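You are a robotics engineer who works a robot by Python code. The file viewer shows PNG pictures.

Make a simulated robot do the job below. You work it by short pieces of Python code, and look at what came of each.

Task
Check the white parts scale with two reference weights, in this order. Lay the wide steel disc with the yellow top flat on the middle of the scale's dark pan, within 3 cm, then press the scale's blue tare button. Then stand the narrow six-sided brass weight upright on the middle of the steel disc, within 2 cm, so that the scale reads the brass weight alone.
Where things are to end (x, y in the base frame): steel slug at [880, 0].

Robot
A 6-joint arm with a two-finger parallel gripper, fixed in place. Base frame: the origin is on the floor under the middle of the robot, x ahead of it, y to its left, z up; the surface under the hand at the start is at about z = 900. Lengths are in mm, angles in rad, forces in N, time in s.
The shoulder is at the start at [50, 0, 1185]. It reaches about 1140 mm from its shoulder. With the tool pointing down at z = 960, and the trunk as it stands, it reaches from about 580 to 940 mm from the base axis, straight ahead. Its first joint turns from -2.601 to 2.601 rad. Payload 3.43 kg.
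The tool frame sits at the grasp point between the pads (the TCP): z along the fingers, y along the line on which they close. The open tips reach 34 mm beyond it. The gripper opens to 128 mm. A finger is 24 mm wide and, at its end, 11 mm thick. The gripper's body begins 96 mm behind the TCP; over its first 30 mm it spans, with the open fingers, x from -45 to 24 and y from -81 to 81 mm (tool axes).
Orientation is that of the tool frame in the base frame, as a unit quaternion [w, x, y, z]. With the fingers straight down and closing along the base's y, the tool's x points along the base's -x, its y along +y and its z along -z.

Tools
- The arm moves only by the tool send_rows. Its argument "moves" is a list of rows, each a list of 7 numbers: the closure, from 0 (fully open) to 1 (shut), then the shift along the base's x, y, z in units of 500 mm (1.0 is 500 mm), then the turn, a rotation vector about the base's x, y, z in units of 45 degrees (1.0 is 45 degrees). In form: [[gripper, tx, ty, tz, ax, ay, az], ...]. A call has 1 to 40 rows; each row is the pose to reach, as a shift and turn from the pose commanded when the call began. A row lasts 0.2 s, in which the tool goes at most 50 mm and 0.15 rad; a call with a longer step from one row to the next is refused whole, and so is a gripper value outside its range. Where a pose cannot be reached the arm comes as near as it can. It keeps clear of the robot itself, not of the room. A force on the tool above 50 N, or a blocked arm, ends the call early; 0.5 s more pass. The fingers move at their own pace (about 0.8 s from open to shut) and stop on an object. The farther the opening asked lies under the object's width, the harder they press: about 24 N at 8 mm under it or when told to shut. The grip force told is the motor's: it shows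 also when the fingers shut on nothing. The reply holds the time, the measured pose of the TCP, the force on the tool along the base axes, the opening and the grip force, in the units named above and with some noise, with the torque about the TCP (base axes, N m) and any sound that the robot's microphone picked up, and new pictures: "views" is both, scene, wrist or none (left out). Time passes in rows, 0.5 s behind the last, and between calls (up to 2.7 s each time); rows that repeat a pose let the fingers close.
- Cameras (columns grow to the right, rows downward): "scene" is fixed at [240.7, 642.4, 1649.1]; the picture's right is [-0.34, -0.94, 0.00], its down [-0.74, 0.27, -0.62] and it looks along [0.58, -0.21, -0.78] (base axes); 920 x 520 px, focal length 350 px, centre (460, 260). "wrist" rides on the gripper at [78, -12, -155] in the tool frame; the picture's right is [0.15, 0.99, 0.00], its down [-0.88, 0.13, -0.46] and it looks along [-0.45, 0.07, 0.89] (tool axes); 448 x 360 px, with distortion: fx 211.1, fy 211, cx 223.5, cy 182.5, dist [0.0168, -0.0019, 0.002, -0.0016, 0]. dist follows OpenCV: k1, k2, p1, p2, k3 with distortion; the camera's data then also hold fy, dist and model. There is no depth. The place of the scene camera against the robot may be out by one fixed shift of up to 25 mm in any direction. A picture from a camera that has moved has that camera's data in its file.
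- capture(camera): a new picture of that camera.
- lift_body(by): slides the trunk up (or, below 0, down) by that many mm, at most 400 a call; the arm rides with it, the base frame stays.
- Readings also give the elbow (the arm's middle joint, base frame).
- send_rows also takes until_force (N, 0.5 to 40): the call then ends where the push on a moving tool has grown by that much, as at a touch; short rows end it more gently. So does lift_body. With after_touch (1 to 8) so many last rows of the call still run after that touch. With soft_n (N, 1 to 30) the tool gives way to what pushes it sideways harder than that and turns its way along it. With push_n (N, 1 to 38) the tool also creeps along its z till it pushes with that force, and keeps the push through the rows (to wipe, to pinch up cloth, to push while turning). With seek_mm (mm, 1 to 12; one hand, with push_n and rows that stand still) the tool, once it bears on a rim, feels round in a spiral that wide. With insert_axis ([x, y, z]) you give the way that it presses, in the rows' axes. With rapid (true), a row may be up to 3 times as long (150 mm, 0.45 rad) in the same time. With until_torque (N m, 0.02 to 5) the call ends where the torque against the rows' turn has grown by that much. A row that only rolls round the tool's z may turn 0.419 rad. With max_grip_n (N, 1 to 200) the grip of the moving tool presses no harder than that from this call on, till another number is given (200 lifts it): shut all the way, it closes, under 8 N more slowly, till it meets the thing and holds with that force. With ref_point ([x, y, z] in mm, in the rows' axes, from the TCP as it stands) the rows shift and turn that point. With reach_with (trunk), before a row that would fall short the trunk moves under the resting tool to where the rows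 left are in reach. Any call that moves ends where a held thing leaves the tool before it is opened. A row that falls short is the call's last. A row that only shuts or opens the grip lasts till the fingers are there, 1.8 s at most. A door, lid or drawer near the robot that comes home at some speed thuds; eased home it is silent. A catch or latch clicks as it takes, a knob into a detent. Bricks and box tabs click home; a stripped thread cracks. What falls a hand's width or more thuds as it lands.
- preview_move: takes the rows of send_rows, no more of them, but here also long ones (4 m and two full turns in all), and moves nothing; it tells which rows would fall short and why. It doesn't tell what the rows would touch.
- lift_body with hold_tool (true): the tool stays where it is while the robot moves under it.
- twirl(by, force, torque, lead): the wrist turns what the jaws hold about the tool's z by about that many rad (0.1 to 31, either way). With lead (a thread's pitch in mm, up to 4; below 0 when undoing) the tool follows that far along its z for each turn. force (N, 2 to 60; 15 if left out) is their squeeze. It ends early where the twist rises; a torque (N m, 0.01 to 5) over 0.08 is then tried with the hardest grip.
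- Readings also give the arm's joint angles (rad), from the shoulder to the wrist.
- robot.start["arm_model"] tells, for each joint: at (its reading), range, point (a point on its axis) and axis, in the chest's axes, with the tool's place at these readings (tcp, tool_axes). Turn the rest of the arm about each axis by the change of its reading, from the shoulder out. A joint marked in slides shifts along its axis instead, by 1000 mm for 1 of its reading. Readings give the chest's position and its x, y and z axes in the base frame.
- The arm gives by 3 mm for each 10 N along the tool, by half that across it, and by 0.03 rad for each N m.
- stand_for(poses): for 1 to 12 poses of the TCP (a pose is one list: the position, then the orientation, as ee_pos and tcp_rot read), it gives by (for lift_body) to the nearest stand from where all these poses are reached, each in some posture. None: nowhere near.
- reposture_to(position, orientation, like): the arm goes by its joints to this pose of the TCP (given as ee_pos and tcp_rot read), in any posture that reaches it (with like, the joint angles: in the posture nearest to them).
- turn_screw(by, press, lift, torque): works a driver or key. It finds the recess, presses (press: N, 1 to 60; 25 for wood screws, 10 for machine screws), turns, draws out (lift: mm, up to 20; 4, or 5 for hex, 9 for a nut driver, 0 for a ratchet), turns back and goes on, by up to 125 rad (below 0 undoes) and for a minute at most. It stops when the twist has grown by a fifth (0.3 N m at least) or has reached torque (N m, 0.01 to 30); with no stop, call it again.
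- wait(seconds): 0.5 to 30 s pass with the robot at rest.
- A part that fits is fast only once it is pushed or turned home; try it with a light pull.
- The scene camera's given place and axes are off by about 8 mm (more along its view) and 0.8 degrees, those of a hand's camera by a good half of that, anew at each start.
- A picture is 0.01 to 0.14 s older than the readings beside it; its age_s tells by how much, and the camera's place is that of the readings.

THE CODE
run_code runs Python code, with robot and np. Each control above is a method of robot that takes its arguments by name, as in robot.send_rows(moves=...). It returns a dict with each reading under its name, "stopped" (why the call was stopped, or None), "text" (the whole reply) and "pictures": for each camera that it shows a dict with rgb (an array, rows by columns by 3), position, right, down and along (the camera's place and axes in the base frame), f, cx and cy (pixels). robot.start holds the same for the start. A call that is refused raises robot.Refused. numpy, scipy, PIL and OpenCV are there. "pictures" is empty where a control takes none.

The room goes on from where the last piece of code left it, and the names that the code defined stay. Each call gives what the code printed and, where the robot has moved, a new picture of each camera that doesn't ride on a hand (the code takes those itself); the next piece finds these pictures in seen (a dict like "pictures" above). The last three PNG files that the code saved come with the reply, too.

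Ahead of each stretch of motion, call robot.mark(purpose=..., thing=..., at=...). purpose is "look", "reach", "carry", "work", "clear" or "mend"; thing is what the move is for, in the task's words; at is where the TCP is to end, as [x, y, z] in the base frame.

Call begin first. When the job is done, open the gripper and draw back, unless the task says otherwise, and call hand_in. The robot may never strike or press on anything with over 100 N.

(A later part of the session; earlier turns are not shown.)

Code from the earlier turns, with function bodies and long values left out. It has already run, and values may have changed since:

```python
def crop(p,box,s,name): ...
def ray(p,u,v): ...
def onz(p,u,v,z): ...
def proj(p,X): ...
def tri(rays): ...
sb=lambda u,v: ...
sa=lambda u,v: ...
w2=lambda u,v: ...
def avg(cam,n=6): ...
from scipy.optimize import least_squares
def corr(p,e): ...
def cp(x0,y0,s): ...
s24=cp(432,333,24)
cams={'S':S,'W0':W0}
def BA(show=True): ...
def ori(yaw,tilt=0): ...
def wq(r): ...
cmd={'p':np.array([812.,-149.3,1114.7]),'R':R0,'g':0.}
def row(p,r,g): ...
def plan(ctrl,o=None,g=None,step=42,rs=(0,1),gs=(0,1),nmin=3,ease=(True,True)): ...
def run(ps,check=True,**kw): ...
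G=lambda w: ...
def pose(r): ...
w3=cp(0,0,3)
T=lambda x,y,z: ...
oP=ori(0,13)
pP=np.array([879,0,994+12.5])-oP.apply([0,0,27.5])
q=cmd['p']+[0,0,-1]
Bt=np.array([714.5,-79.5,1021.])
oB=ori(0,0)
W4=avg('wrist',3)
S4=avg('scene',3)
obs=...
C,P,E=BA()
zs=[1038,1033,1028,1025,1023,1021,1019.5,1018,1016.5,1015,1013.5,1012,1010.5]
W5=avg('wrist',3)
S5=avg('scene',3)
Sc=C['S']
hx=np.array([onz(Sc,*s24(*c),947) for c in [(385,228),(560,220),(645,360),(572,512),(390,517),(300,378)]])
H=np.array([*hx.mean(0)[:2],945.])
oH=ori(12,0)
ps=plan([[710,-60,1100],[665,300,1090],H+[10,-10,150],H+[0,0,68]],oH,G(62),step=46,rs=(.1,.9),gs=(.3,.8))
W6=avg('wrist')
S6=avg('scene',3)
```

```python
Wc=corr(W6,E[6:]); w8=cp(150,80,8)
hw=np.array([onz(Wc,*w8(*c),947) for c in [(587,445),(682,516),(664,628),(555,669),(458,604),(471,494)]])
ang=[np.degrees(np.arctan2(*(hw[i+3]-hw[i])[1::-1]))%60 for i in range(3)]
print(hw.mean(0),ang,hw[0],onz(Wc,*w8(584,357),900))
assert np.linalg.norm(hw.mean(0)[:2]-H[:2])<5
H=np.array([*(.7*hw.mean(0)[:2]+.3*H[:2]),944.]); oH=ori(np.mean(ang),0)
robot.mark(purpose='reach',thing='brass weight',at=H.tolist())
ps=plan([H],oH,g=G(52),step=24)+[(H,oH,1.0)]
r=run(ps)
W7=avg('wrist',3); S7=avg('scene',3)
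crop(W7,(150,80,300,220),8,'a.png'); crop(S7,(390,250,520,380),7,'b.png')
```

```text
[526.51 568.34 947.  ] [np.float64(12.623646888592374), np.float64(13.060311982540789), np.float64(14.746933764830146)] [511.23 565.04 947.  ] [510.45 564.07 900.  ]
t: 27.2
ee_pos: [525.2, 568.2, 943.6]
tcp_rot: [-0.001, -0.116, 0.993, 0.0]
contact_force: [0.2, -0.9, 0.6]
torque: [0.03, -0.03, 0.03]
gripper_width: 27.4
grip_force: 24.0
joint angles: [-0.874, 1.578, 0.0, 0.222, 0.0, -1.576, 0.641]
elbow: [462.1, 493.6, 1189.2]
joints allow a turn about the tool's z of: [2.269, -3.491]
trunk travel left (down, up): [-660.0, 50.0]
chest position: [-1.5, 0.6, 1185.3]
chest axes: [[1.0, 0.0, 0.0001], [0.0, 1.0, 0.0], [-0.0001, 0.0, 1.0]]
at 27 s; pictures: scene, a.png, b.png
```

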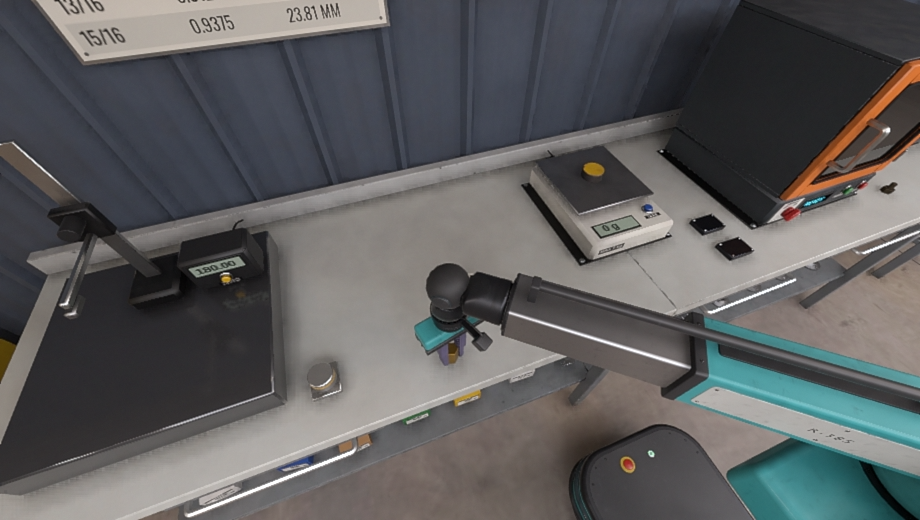

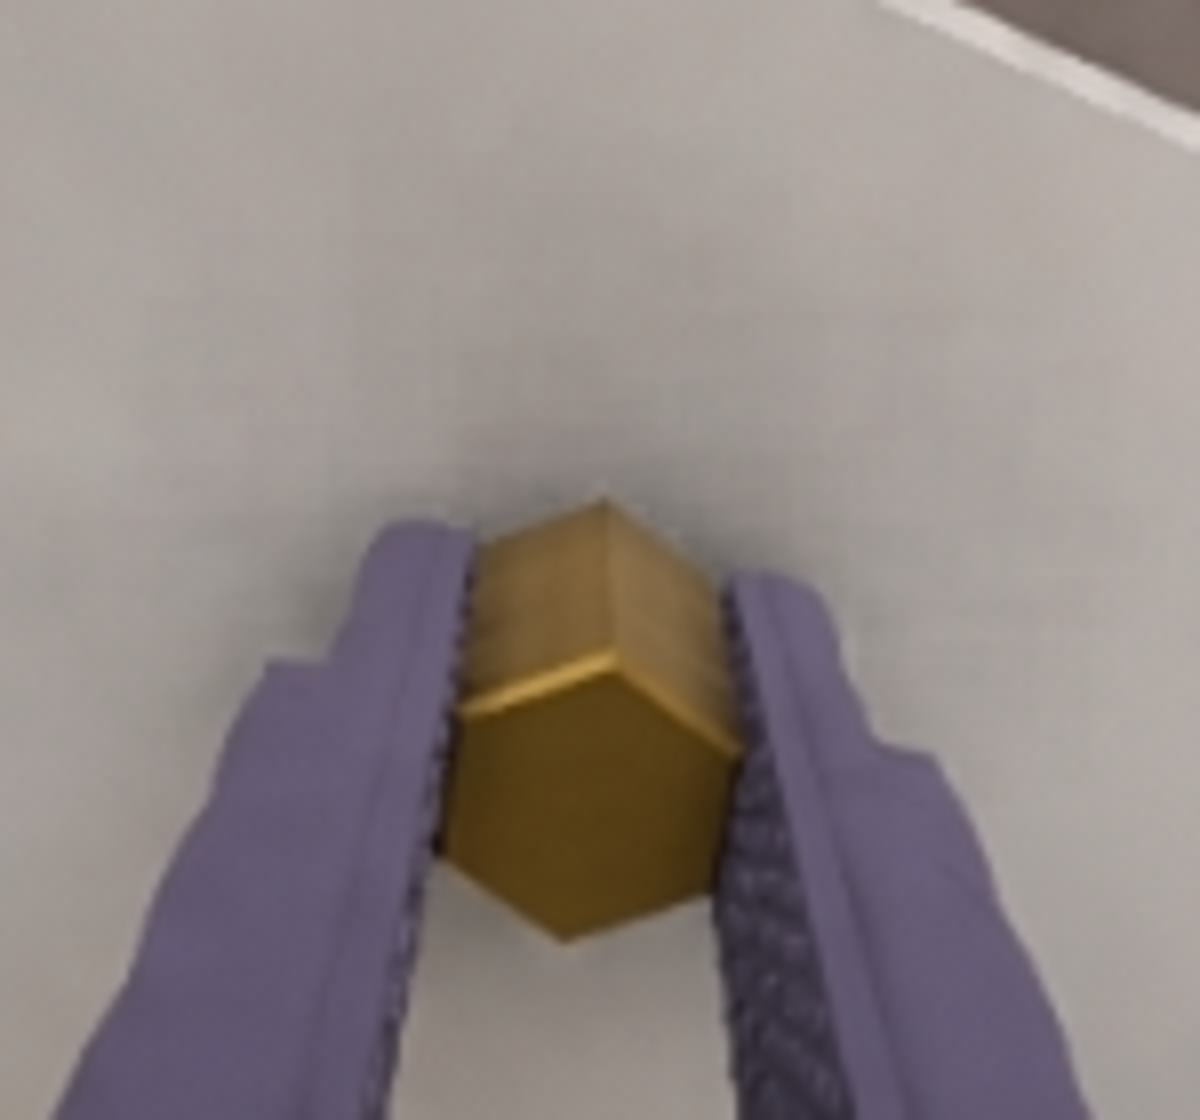

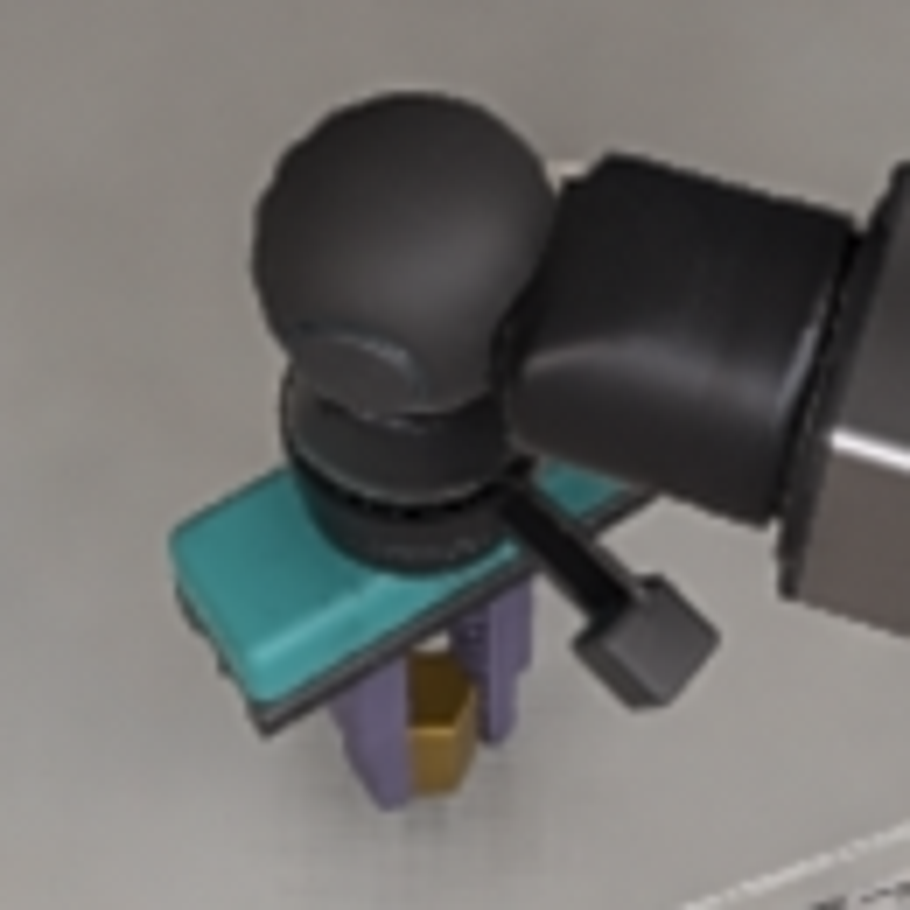

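```python
pH=np.array([878.3,0.8,1063.])
robot.mark(purpose='carry',thing='brass weight',at=pH.tolist())
ps=plan([H+[0,0,160],[620,450,1140],[850,50,1140],pH+[0,0,80],pH+[0,0,13]],ori(0,0),step=44,rs=(.12,.9))
print(np.array([q[0] for q in ps]))
r=run(ps)
W8=avg('wrist',3); S8=avg('scene',3)
crop(W8,(150,80,300,220),8,'a.png'); crop(S8,(535,115,720,270),6,'b.png')
```

```text
[[ 526.77  568.24  952.51]
 [ 528.61  565.81  977.82]
 [ 537.87  553.   1017.07]
 [ 554.22  529.34 1048.16]
 [ 574.31  499.29 1070.44]
 [ 595.85  466.32 1086.47]
 [ 617.91  431.96 1098.38]
 [ 640.13  396.84 1107.48]
 [ 662.38  361.27 1114.55]
 [ 684.59  325.4  1120.06]
 [ 706.74  289.33 1124.31]
 [ 728.81  253.09 1127.48]
 [ 750.79  216.73 1129.67]
 [ 772.68  180.26 1130.88]
 [ 794.48  143.72 1131.02]
 [ 816.16  107.14 1129.8 ]
 [ 837.68   70.59 1126.51]
 [ 858.79   34.48 1118.97]
 [ 874.28    7.77 1102.51]
 [ 878.14    1.07 1083.08]
 [ 878.3     0.8  1076.  ]]
Traceback (most recent call last):
  File "code16", line 6, in <module>
    r=run(ps)
  File "code7", line 22, in run
    if 'every row is in reach' not in t: raise RuntimeError(t)
                                         ^^^^^^^^^^^^^^^^^^^^^
RuntimeError: would fall short: row 9, 10, 11, 12, 13, 14, 15, 16, 17, 18, 19 (row 9: the arm would meet the robot's body; short by 43.0 mm and 0.017 rad; another posture of the arm reaches the last pose; with reach_with the robot looks for a place from which the rows are in reach)
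at 27 s; pictures: scene
```

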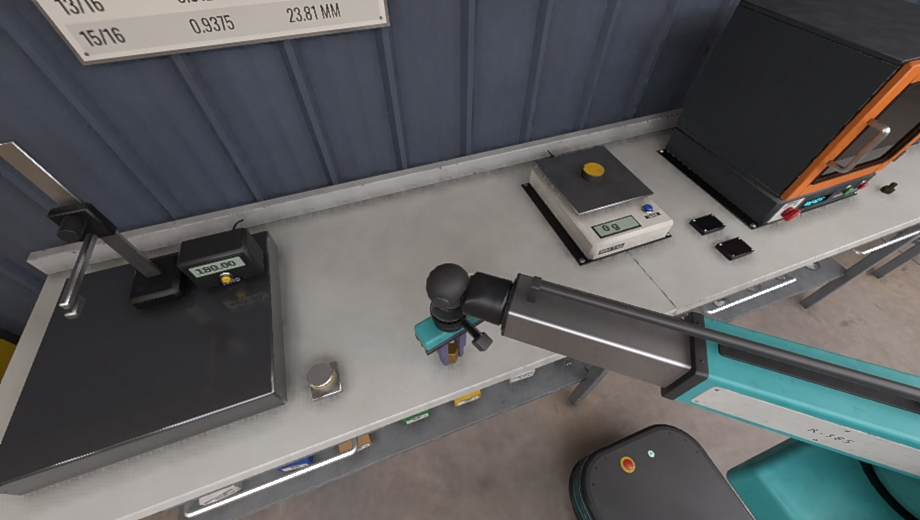

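```python
cands={}
for name,ctrl in {'a':[H+[0,0,130],[660,470,1085],[850,100,1115],pH+[0,0,60],pH+[0,0,13]],
                  'b':[H+[0,0,130],[700,500,1075],[860,150,1105],pH+[0,0,55],pH+[0,0,13]],
                  'c':[H+[0,0,120],[620,450,1070],[850,50,1110],pH+[0,0,55],pH+[0,0,13]]}.items():
    ps=plan(ctrl,ori(0,0),step=44,rs=(.12,.9)); cands[name]=ps
    print(name,robot.preview_move(moves=[row(*q) for q in ps])['text'])
print(np.array([q[0] for q in cands['a']]))
```

```text
a every row is in reach
b every row is in reach
c every row is in reach
[[ 526.9   568.2   952.62]
 [ 530.96  564.8   977.85]
 [ 548.53  547.66 1012.75]
 [ 572.67  520.69 1035.91]
 [ 597.98  489.54 1051.56]
 [ 623.03  456.39 1063.02]
 [ 647.51  422.04 1071.93]
 [ 671.38  386.87 1079.16]
 [ 694.63  351.07 1085.18]
 [ 717.29  314.75 1090.3 ]
 [ 739.37  277.98 1094.67]
 [ 760.88  240.8  1098.39]
 [ 781.82  203.24 1101.48]
 [ 802.17  165.31 1103.89]
 [ 821.88  126.99 1105.46]
 [ 840.86   88.28 1105.77]
 [ 858.86   49.18 1103.67]
 [ 872.48   16.8  1096.63]
 [ 877.96    1.9  1083.06]
 [ 878.3     0.8  1076.  ]]
at 27 s; pictures: scene
```

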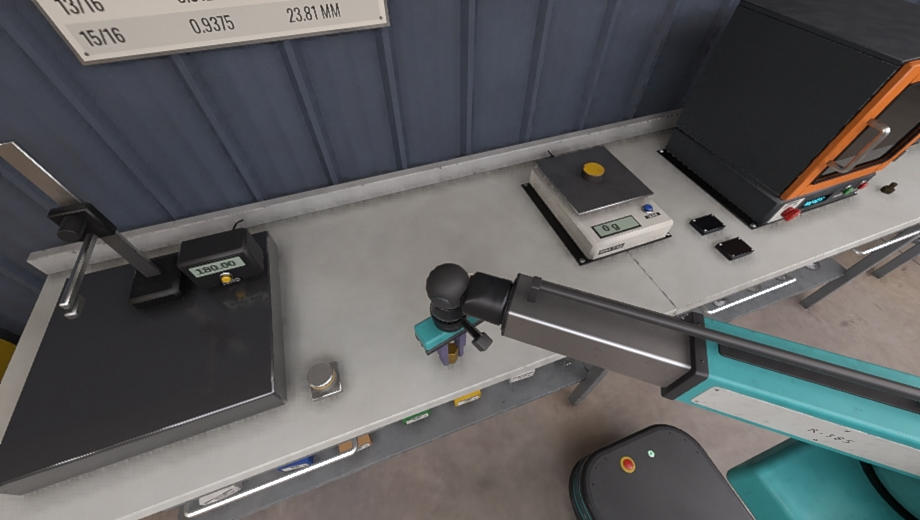

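```python
robot.mark(purpose='carry',thing='brass weight',at=pH.tolist())
r=run(cands['a'])
W8=avg('wrist',3); S8=avg('scene',3)
crop(W8,(150,80,300,220),8,'a.png'); crop(S8,(535,115,720,270),6,'b.png')
```

```text
t: 31.5
ee_pos: [879.4, -0.1, 1073.8]
tcp_rot: [0.001, 0.0, 1.0, -0.001]
contact_force: [-0.9, -0.2, -3.1]
torque: [-0.03, 0.01, -0.02]
gripper_width: 27.4
grip_force: 23.6
joint angles: [0.0, 1.733, 0.0, 0.319, 0.0, -1.73, -0.002]
elbow: [779.9, -0.7, 1305.6]
joints allow a turn about the tool's z of: [2.967, -2.967]
trunk travel left (down, up): [-660.0, 50.0]
chest position: [-1.2, 0.7, 1185.2]
chest axes: [[1.0, 0.0, -0.0002], [0.0, 1.0, -0.0001], [0.0002, 0.0001, 1.0]]
at 32 s; pictures: scene, a.png, b.png
```

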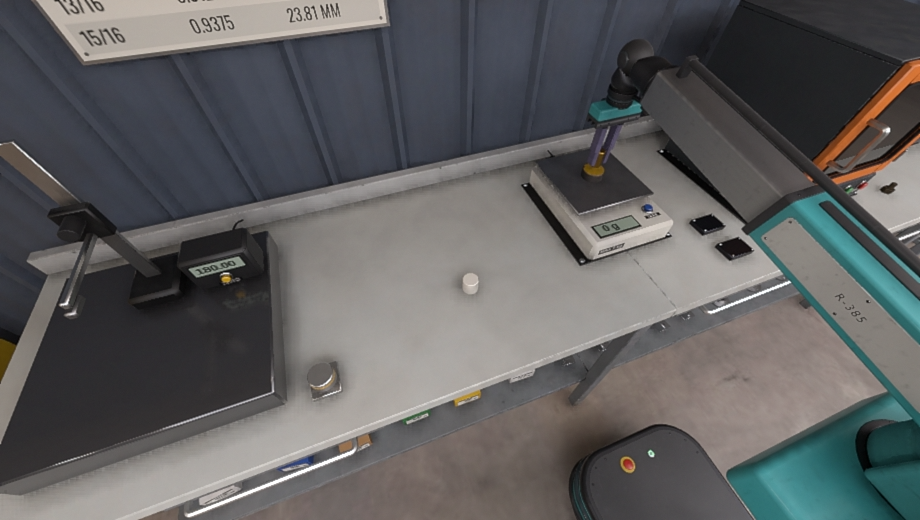

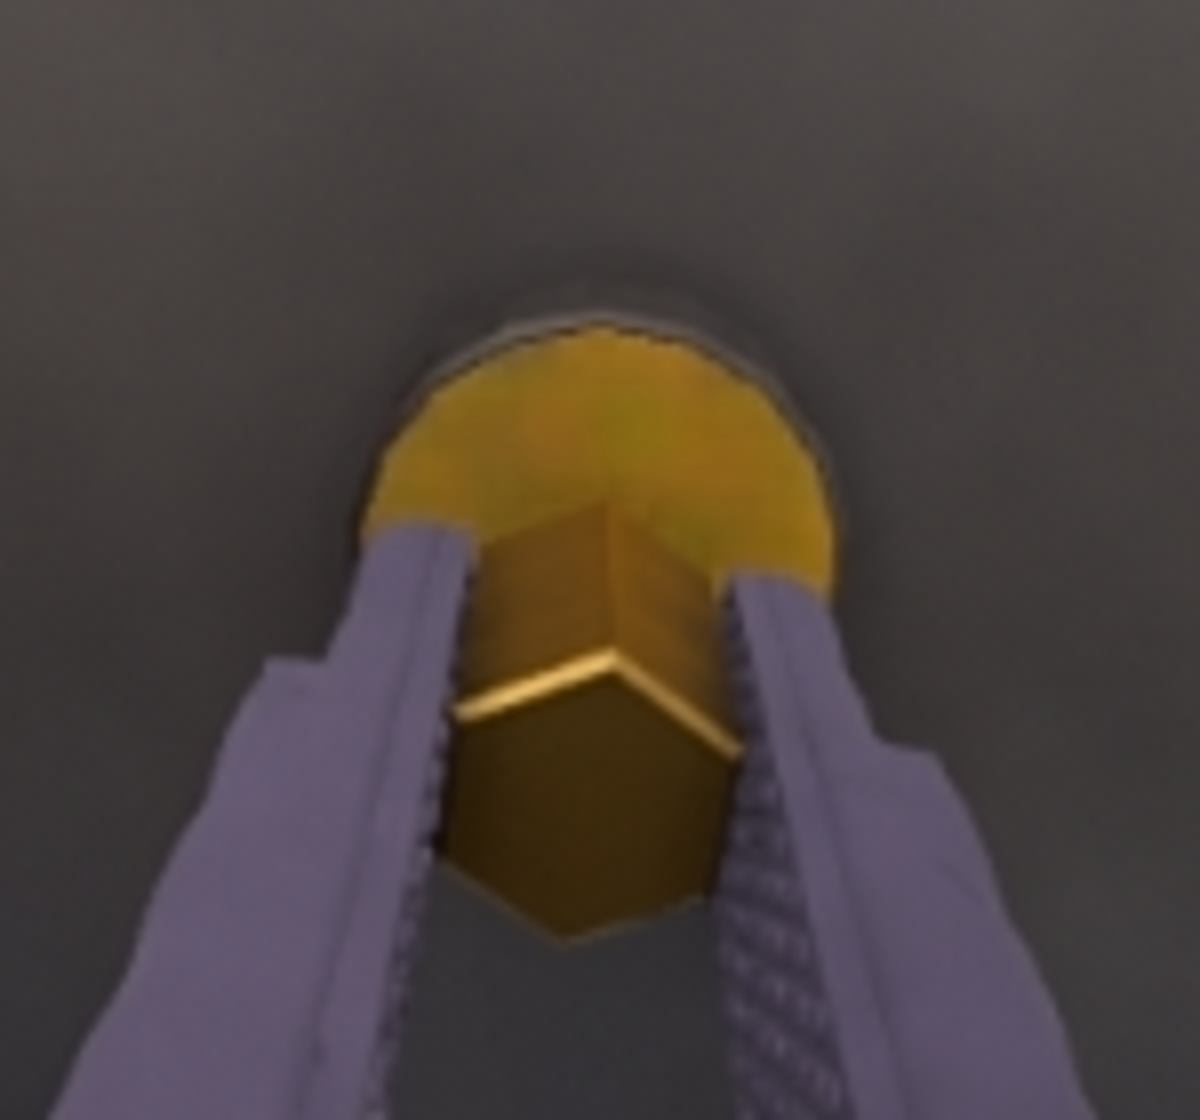

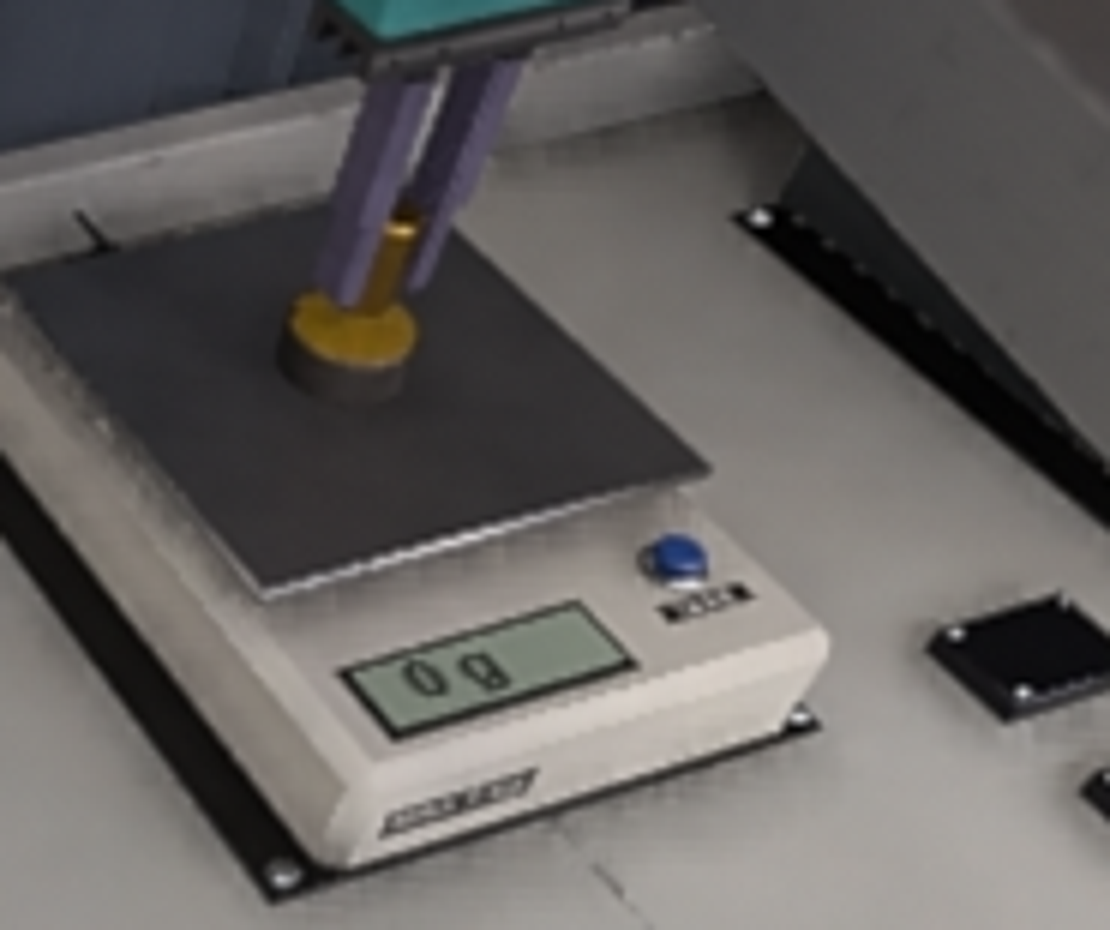

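```python
Wc=corr(W8,E[6:])
e=np.array([onz(Wc,*w8(*c),1018.5)[:2] for c in [(365,530),(385,455),(435,390),(515,345),(602,328),(690,345),(765,390),(815,460),(835,540)]])
s=least_squares(lambda x:np.linalg.norm(e-x[:2],axis=1)-x[2],[879,0,30]).x
b=np.mean([onz(Wc,*w8(*c),1078) for c in [(615,662),(566,944)]],0)
print(s,b)
dxy=np.clip(s[:2]-b[:2],-4,4)
ps=[(cmd['p']+[*(dxy*min(1,d/8)),-d],cmd['R'],1.0) for d in (4,8,10.5,12.5,14.5,16.5,18.5,20.5)]
qxy=ps[-1][0][:2]
r=run(ps,until_force=2.5)
```

```text
[876.88   2.91  30.09] [ 880.96    2.53 1078.  ]
t: 33.2
ee_pos: [873.8, 2.4, 1063.6]
tcp_rot: [0.001, 0.0, 1.0, -0.001]
contact_force: [-0.1, 0.5, -1.2]
torque: [0.03, 0.02, 0.0]
gripper_width: 27.4
grip_force: 23.6
joint angles: [-0.002, 1.721, 0.0, 0.312, 0.0, -1.717, 0.0]
elbow: [775.8, 3.1, 1294.0]
joints allow a turn about the tool's z of: [2.967, -2.967]
trunk travel left (down, up): [-660.0, 50.0]
chest position: [-1.3, 0.6, 1185.2]
chest axes: [[1.0, 0.0, -0.0001], [0.0, 1.0, 0.0], [0.0001, 0.0, 1.0]]
stopped in row 6: the force on the tool changed by as much as was asked; the commanded pose now lies on the row's line, as far along as the tool got
at 33 s; pictures: scene
```

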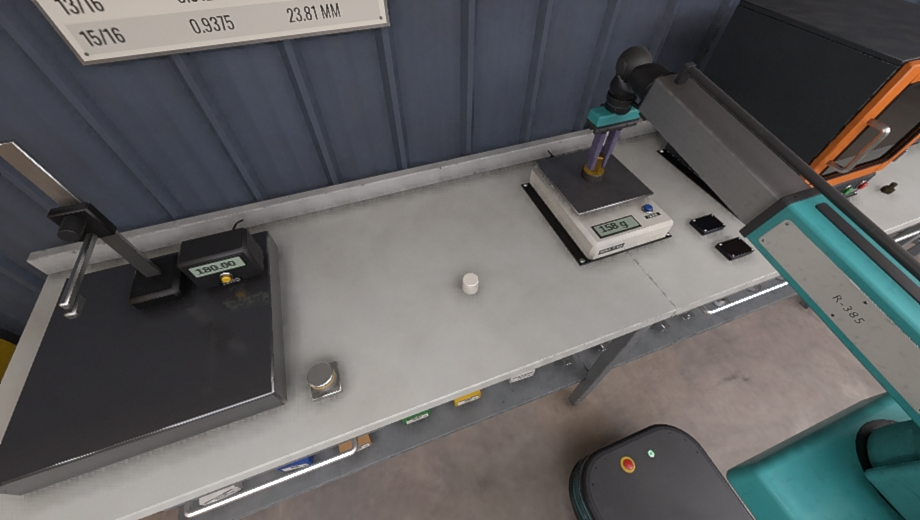

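```python
cmd['p']=np.array([*qxy,1063.6]); q=cmd['p'].copy()
end=q+[-10,0,110]
print(robot.preview_move(moves=[row(*x) for x in plan([q+[0,0,80],end],step=35)])['text'])
robot.mark(purpose='clear',thing='brass weight',at=end.tolist())
r=run([(q,cmd['R'],G(70))])
r=run(plan([q+[0,0,80],end],g=0.0,gs=(0,.9),step=35))
W9=avg('wrist',4); S9=avg('scene',4)
crop(W9,(0,0,448,300),3,'a.png'); crop(S9,(535,125,690,270),7,'b.png')
```

```text
would fall short: row 4, 5, 6 (row 4: the arm would meet the robot's body; short by 24.0 mm and 0.0 rad; no clear posture reaches the last pose from here; it does with the tool turned by [0.192, -0.192, 0.0] rad about the base axes; with reach_with the robot looks for a place from which the rows are in reach)
t: 34.1
ee_pos: [874.2, 1.3, 1064.2]
tcp_rot: [0.001, 0.0, 1.0, 0.0]
contact_force: [0.2, 0.6, -0.9]
mean force: [0.13, 0.11, -0.24]
torque: [0.0, -0.02, -0.02]
gripper_width: 69.8
grip_force: 0.1
joint angles: [0.0, 1.721, 0.0, 0.312, 0.002, -1.717, 0.0]
elbow: [776.2, 0.5, 1296.4]
joints allow a turn about the tool's z of: [2.967, -2.967]
trunk travel left (down, up): [-660.0, 50.0]
chest position: [-1.4, 0.6, 1185.3]
chest axes: [[1.0, 0.0, 0.0], [0.0, 1.0, 0.0], [0.0, 0.0, 1.0]]
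Traceback (most recent call last):
  File "code20", line 7, in <module>
    r=run(plan([q+[0,0,80],end],g=0.0,gs=(0,.9),step=35))
  File "code7", line 22, in run
    if 'every row is in reach' not in t: raise RuntimeError(t)
                                         ^^^^^^^^^^^^^^^^^^^^^
RuntimeError: would fall short: row 4, 5, 6 (row 4: the arm would meet the robot's body; short by 25.0 mm and 0.0 rad; no clear posture reaches the last pose from here; it does with the tool turned by [0.192, -0.192, 0.0] rad about the base axes; with reach_with the robot looks for a place from which the rows are in reach)
at 34 s; pictures: scene
```

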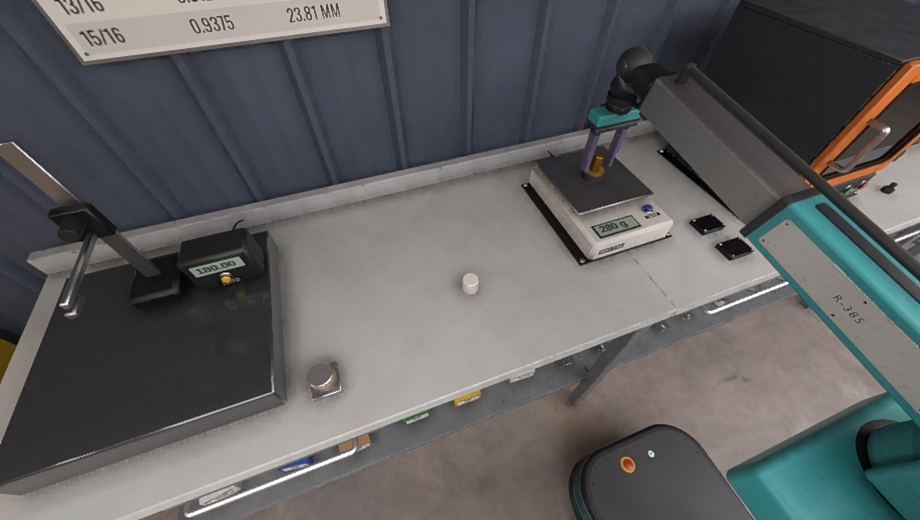

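```python
for d,t in (([-70,0,100],18),([-70,0,80],18),([-90,0,55],12),([-100,0,40],0)):
    end=q+d; ps=plan([q+[0,0,.65*d[2]],end],ori(0,t),g=0.0,gs=(0,.8),rs=(.1,1),step=32)
    txt=robot.preview_move(moves=[row(*x) for x in ps])['text']; print(d,t,txt)
    if 'every row is in reach' in txt:
        robot.mark(purpose='clear',thing='brass weight',at=end.tolist())
        r=run(ps); break
W9=avg('wrist',4); S9=avg('scene',4)
crop(W9,(0,0,448,300),3,'a.png'); crop(S9,(535,125,690,270),7,'b.png')
```

```text
[-70, 0, 100] 18 every row is in reach
t: 35.9
ee_pos: [804.2, 2.0, 1164.3]
tcp_rot: [0.158, 0.0, 0.987, 0.002]
contact_force: [1.4, -0.6, 0.0]
torque: [-0.04, 0.03, -0.03]
gripper_width: 128.3
grip_force: 0.1
joint angles: [-0.002, 1.874, 0.0, 0.19, 0.002, -1.56, 0.002]
elbow: [630.5, 0.1, 1369.4]
joints allow a turn about the tool's z of: [2.967, -2.967]
trunk travel left (down, up): [-660.0, 50.0]
chest position: [-1.5, 0.6, 1185.2]
chest axes: [[1.0, 0.0, 0.0001], [0.0, 1.0, 0.0], [-0.0001, 0.0, 1.0]]
at 36 s; pictures: scene, a.png, b.png
```

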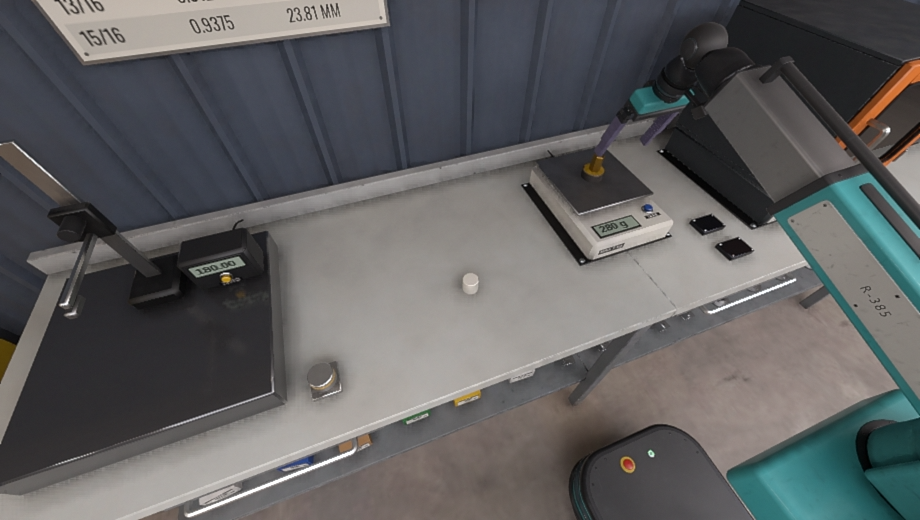

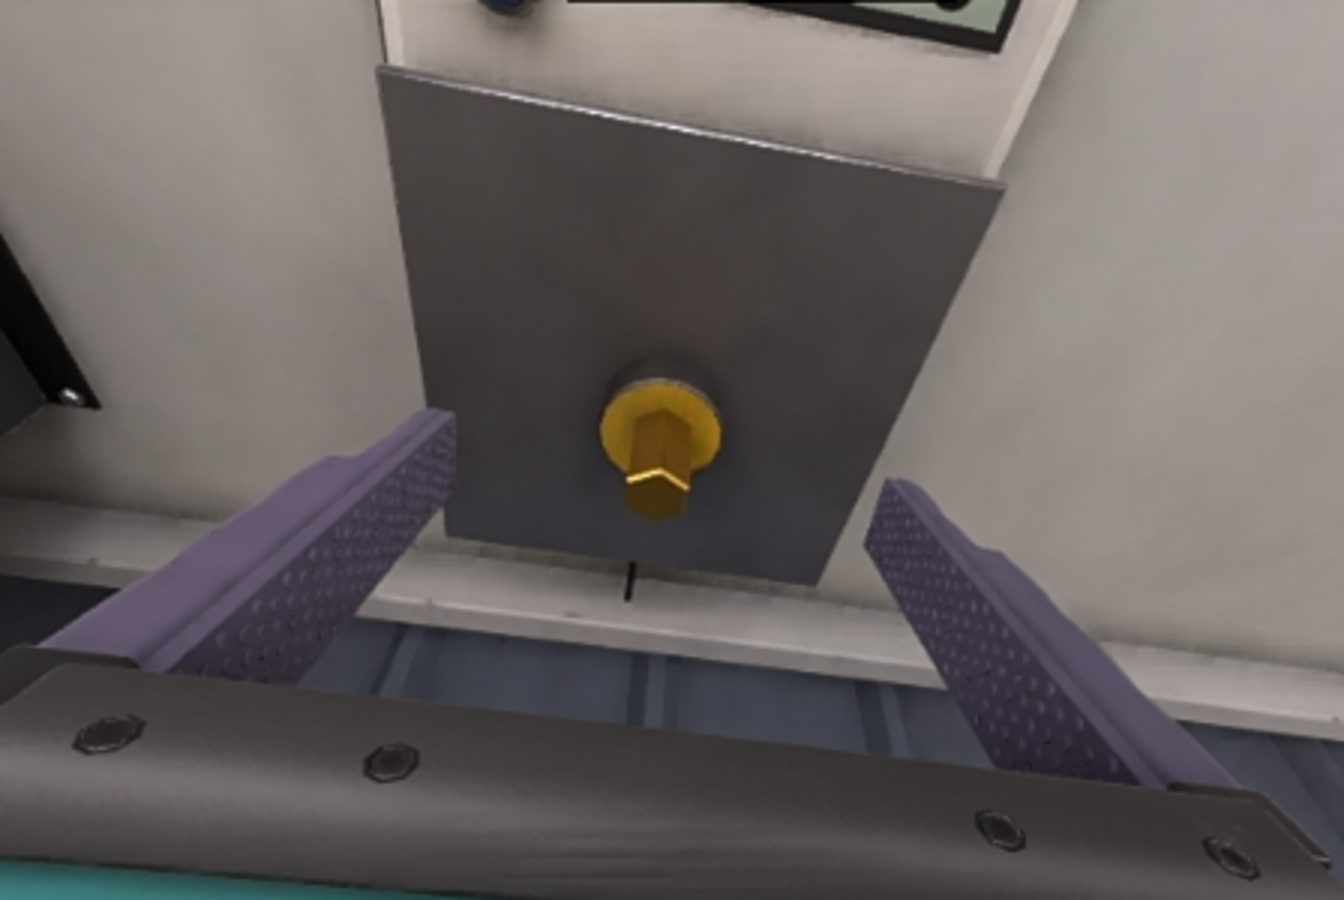

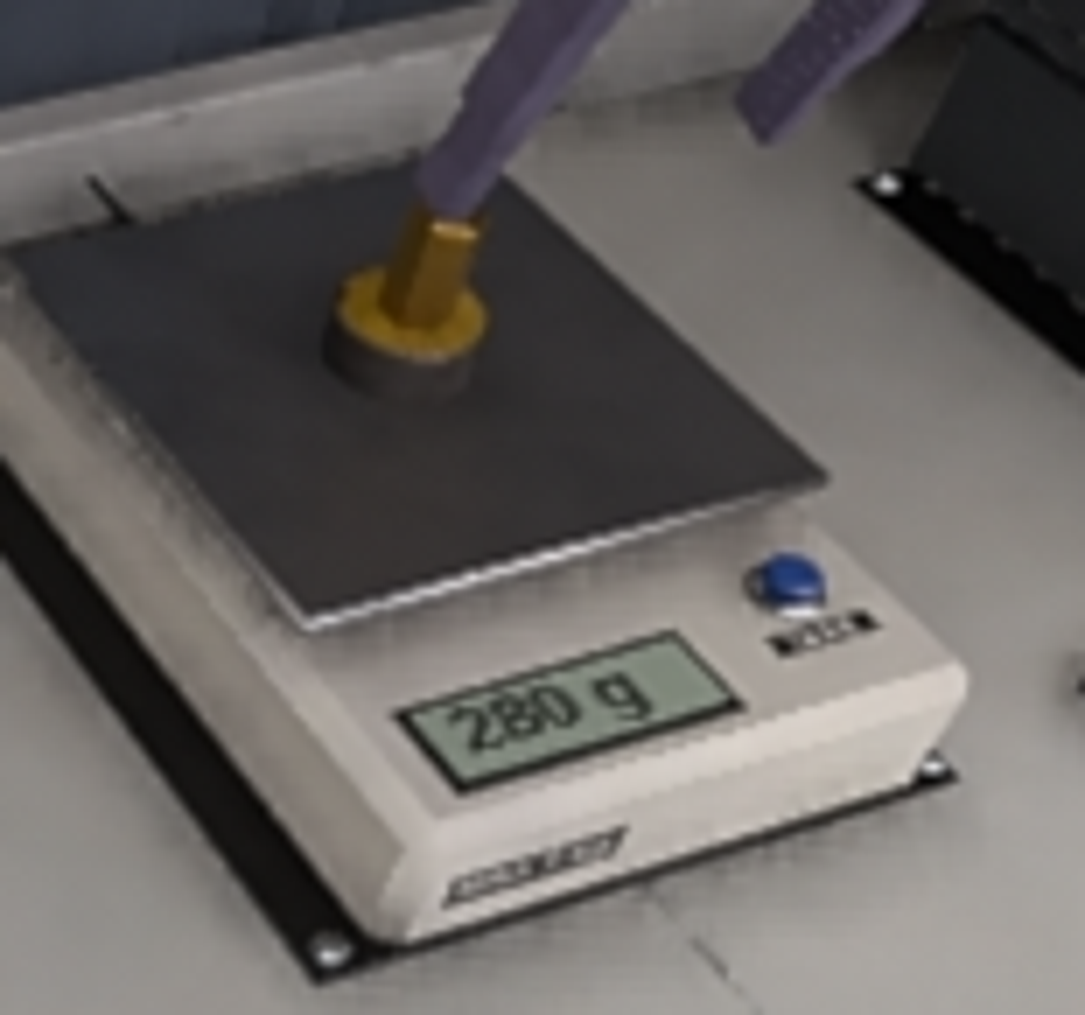

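```python
Wc=corr(W9,E[6:])
print('pan',np.mean([onz(Wc,*w3(*c),994.5) for c in [(378,67),(1006,187),(818,585),(446,536)]],0))
e=np.array([onz(Wc,*w3(*c),1019.5)[:2] for c in [(601,430),(615,398),(660,381),(705,398),(721,433),(708,463),(613,462)]])
print('disc',least_squares(lambda x:np.linalg.norm(e-x[:2],axis=1)-x[2],[879,0,30]).x)
print('brass',np.mean([onz(Wc,*w3(*c),1067) for c in [(661,473),(654,523)]],0))
```

```text
pan [873.62  -1.04 994.5 ]
disc [876.42   0.43  30.29]
brass [ 877.73    2.05 1067.  ]
at 36 s; pictures: none, as the robot has not moved
```

Request:
hand_in()

```text
Handed in.
```

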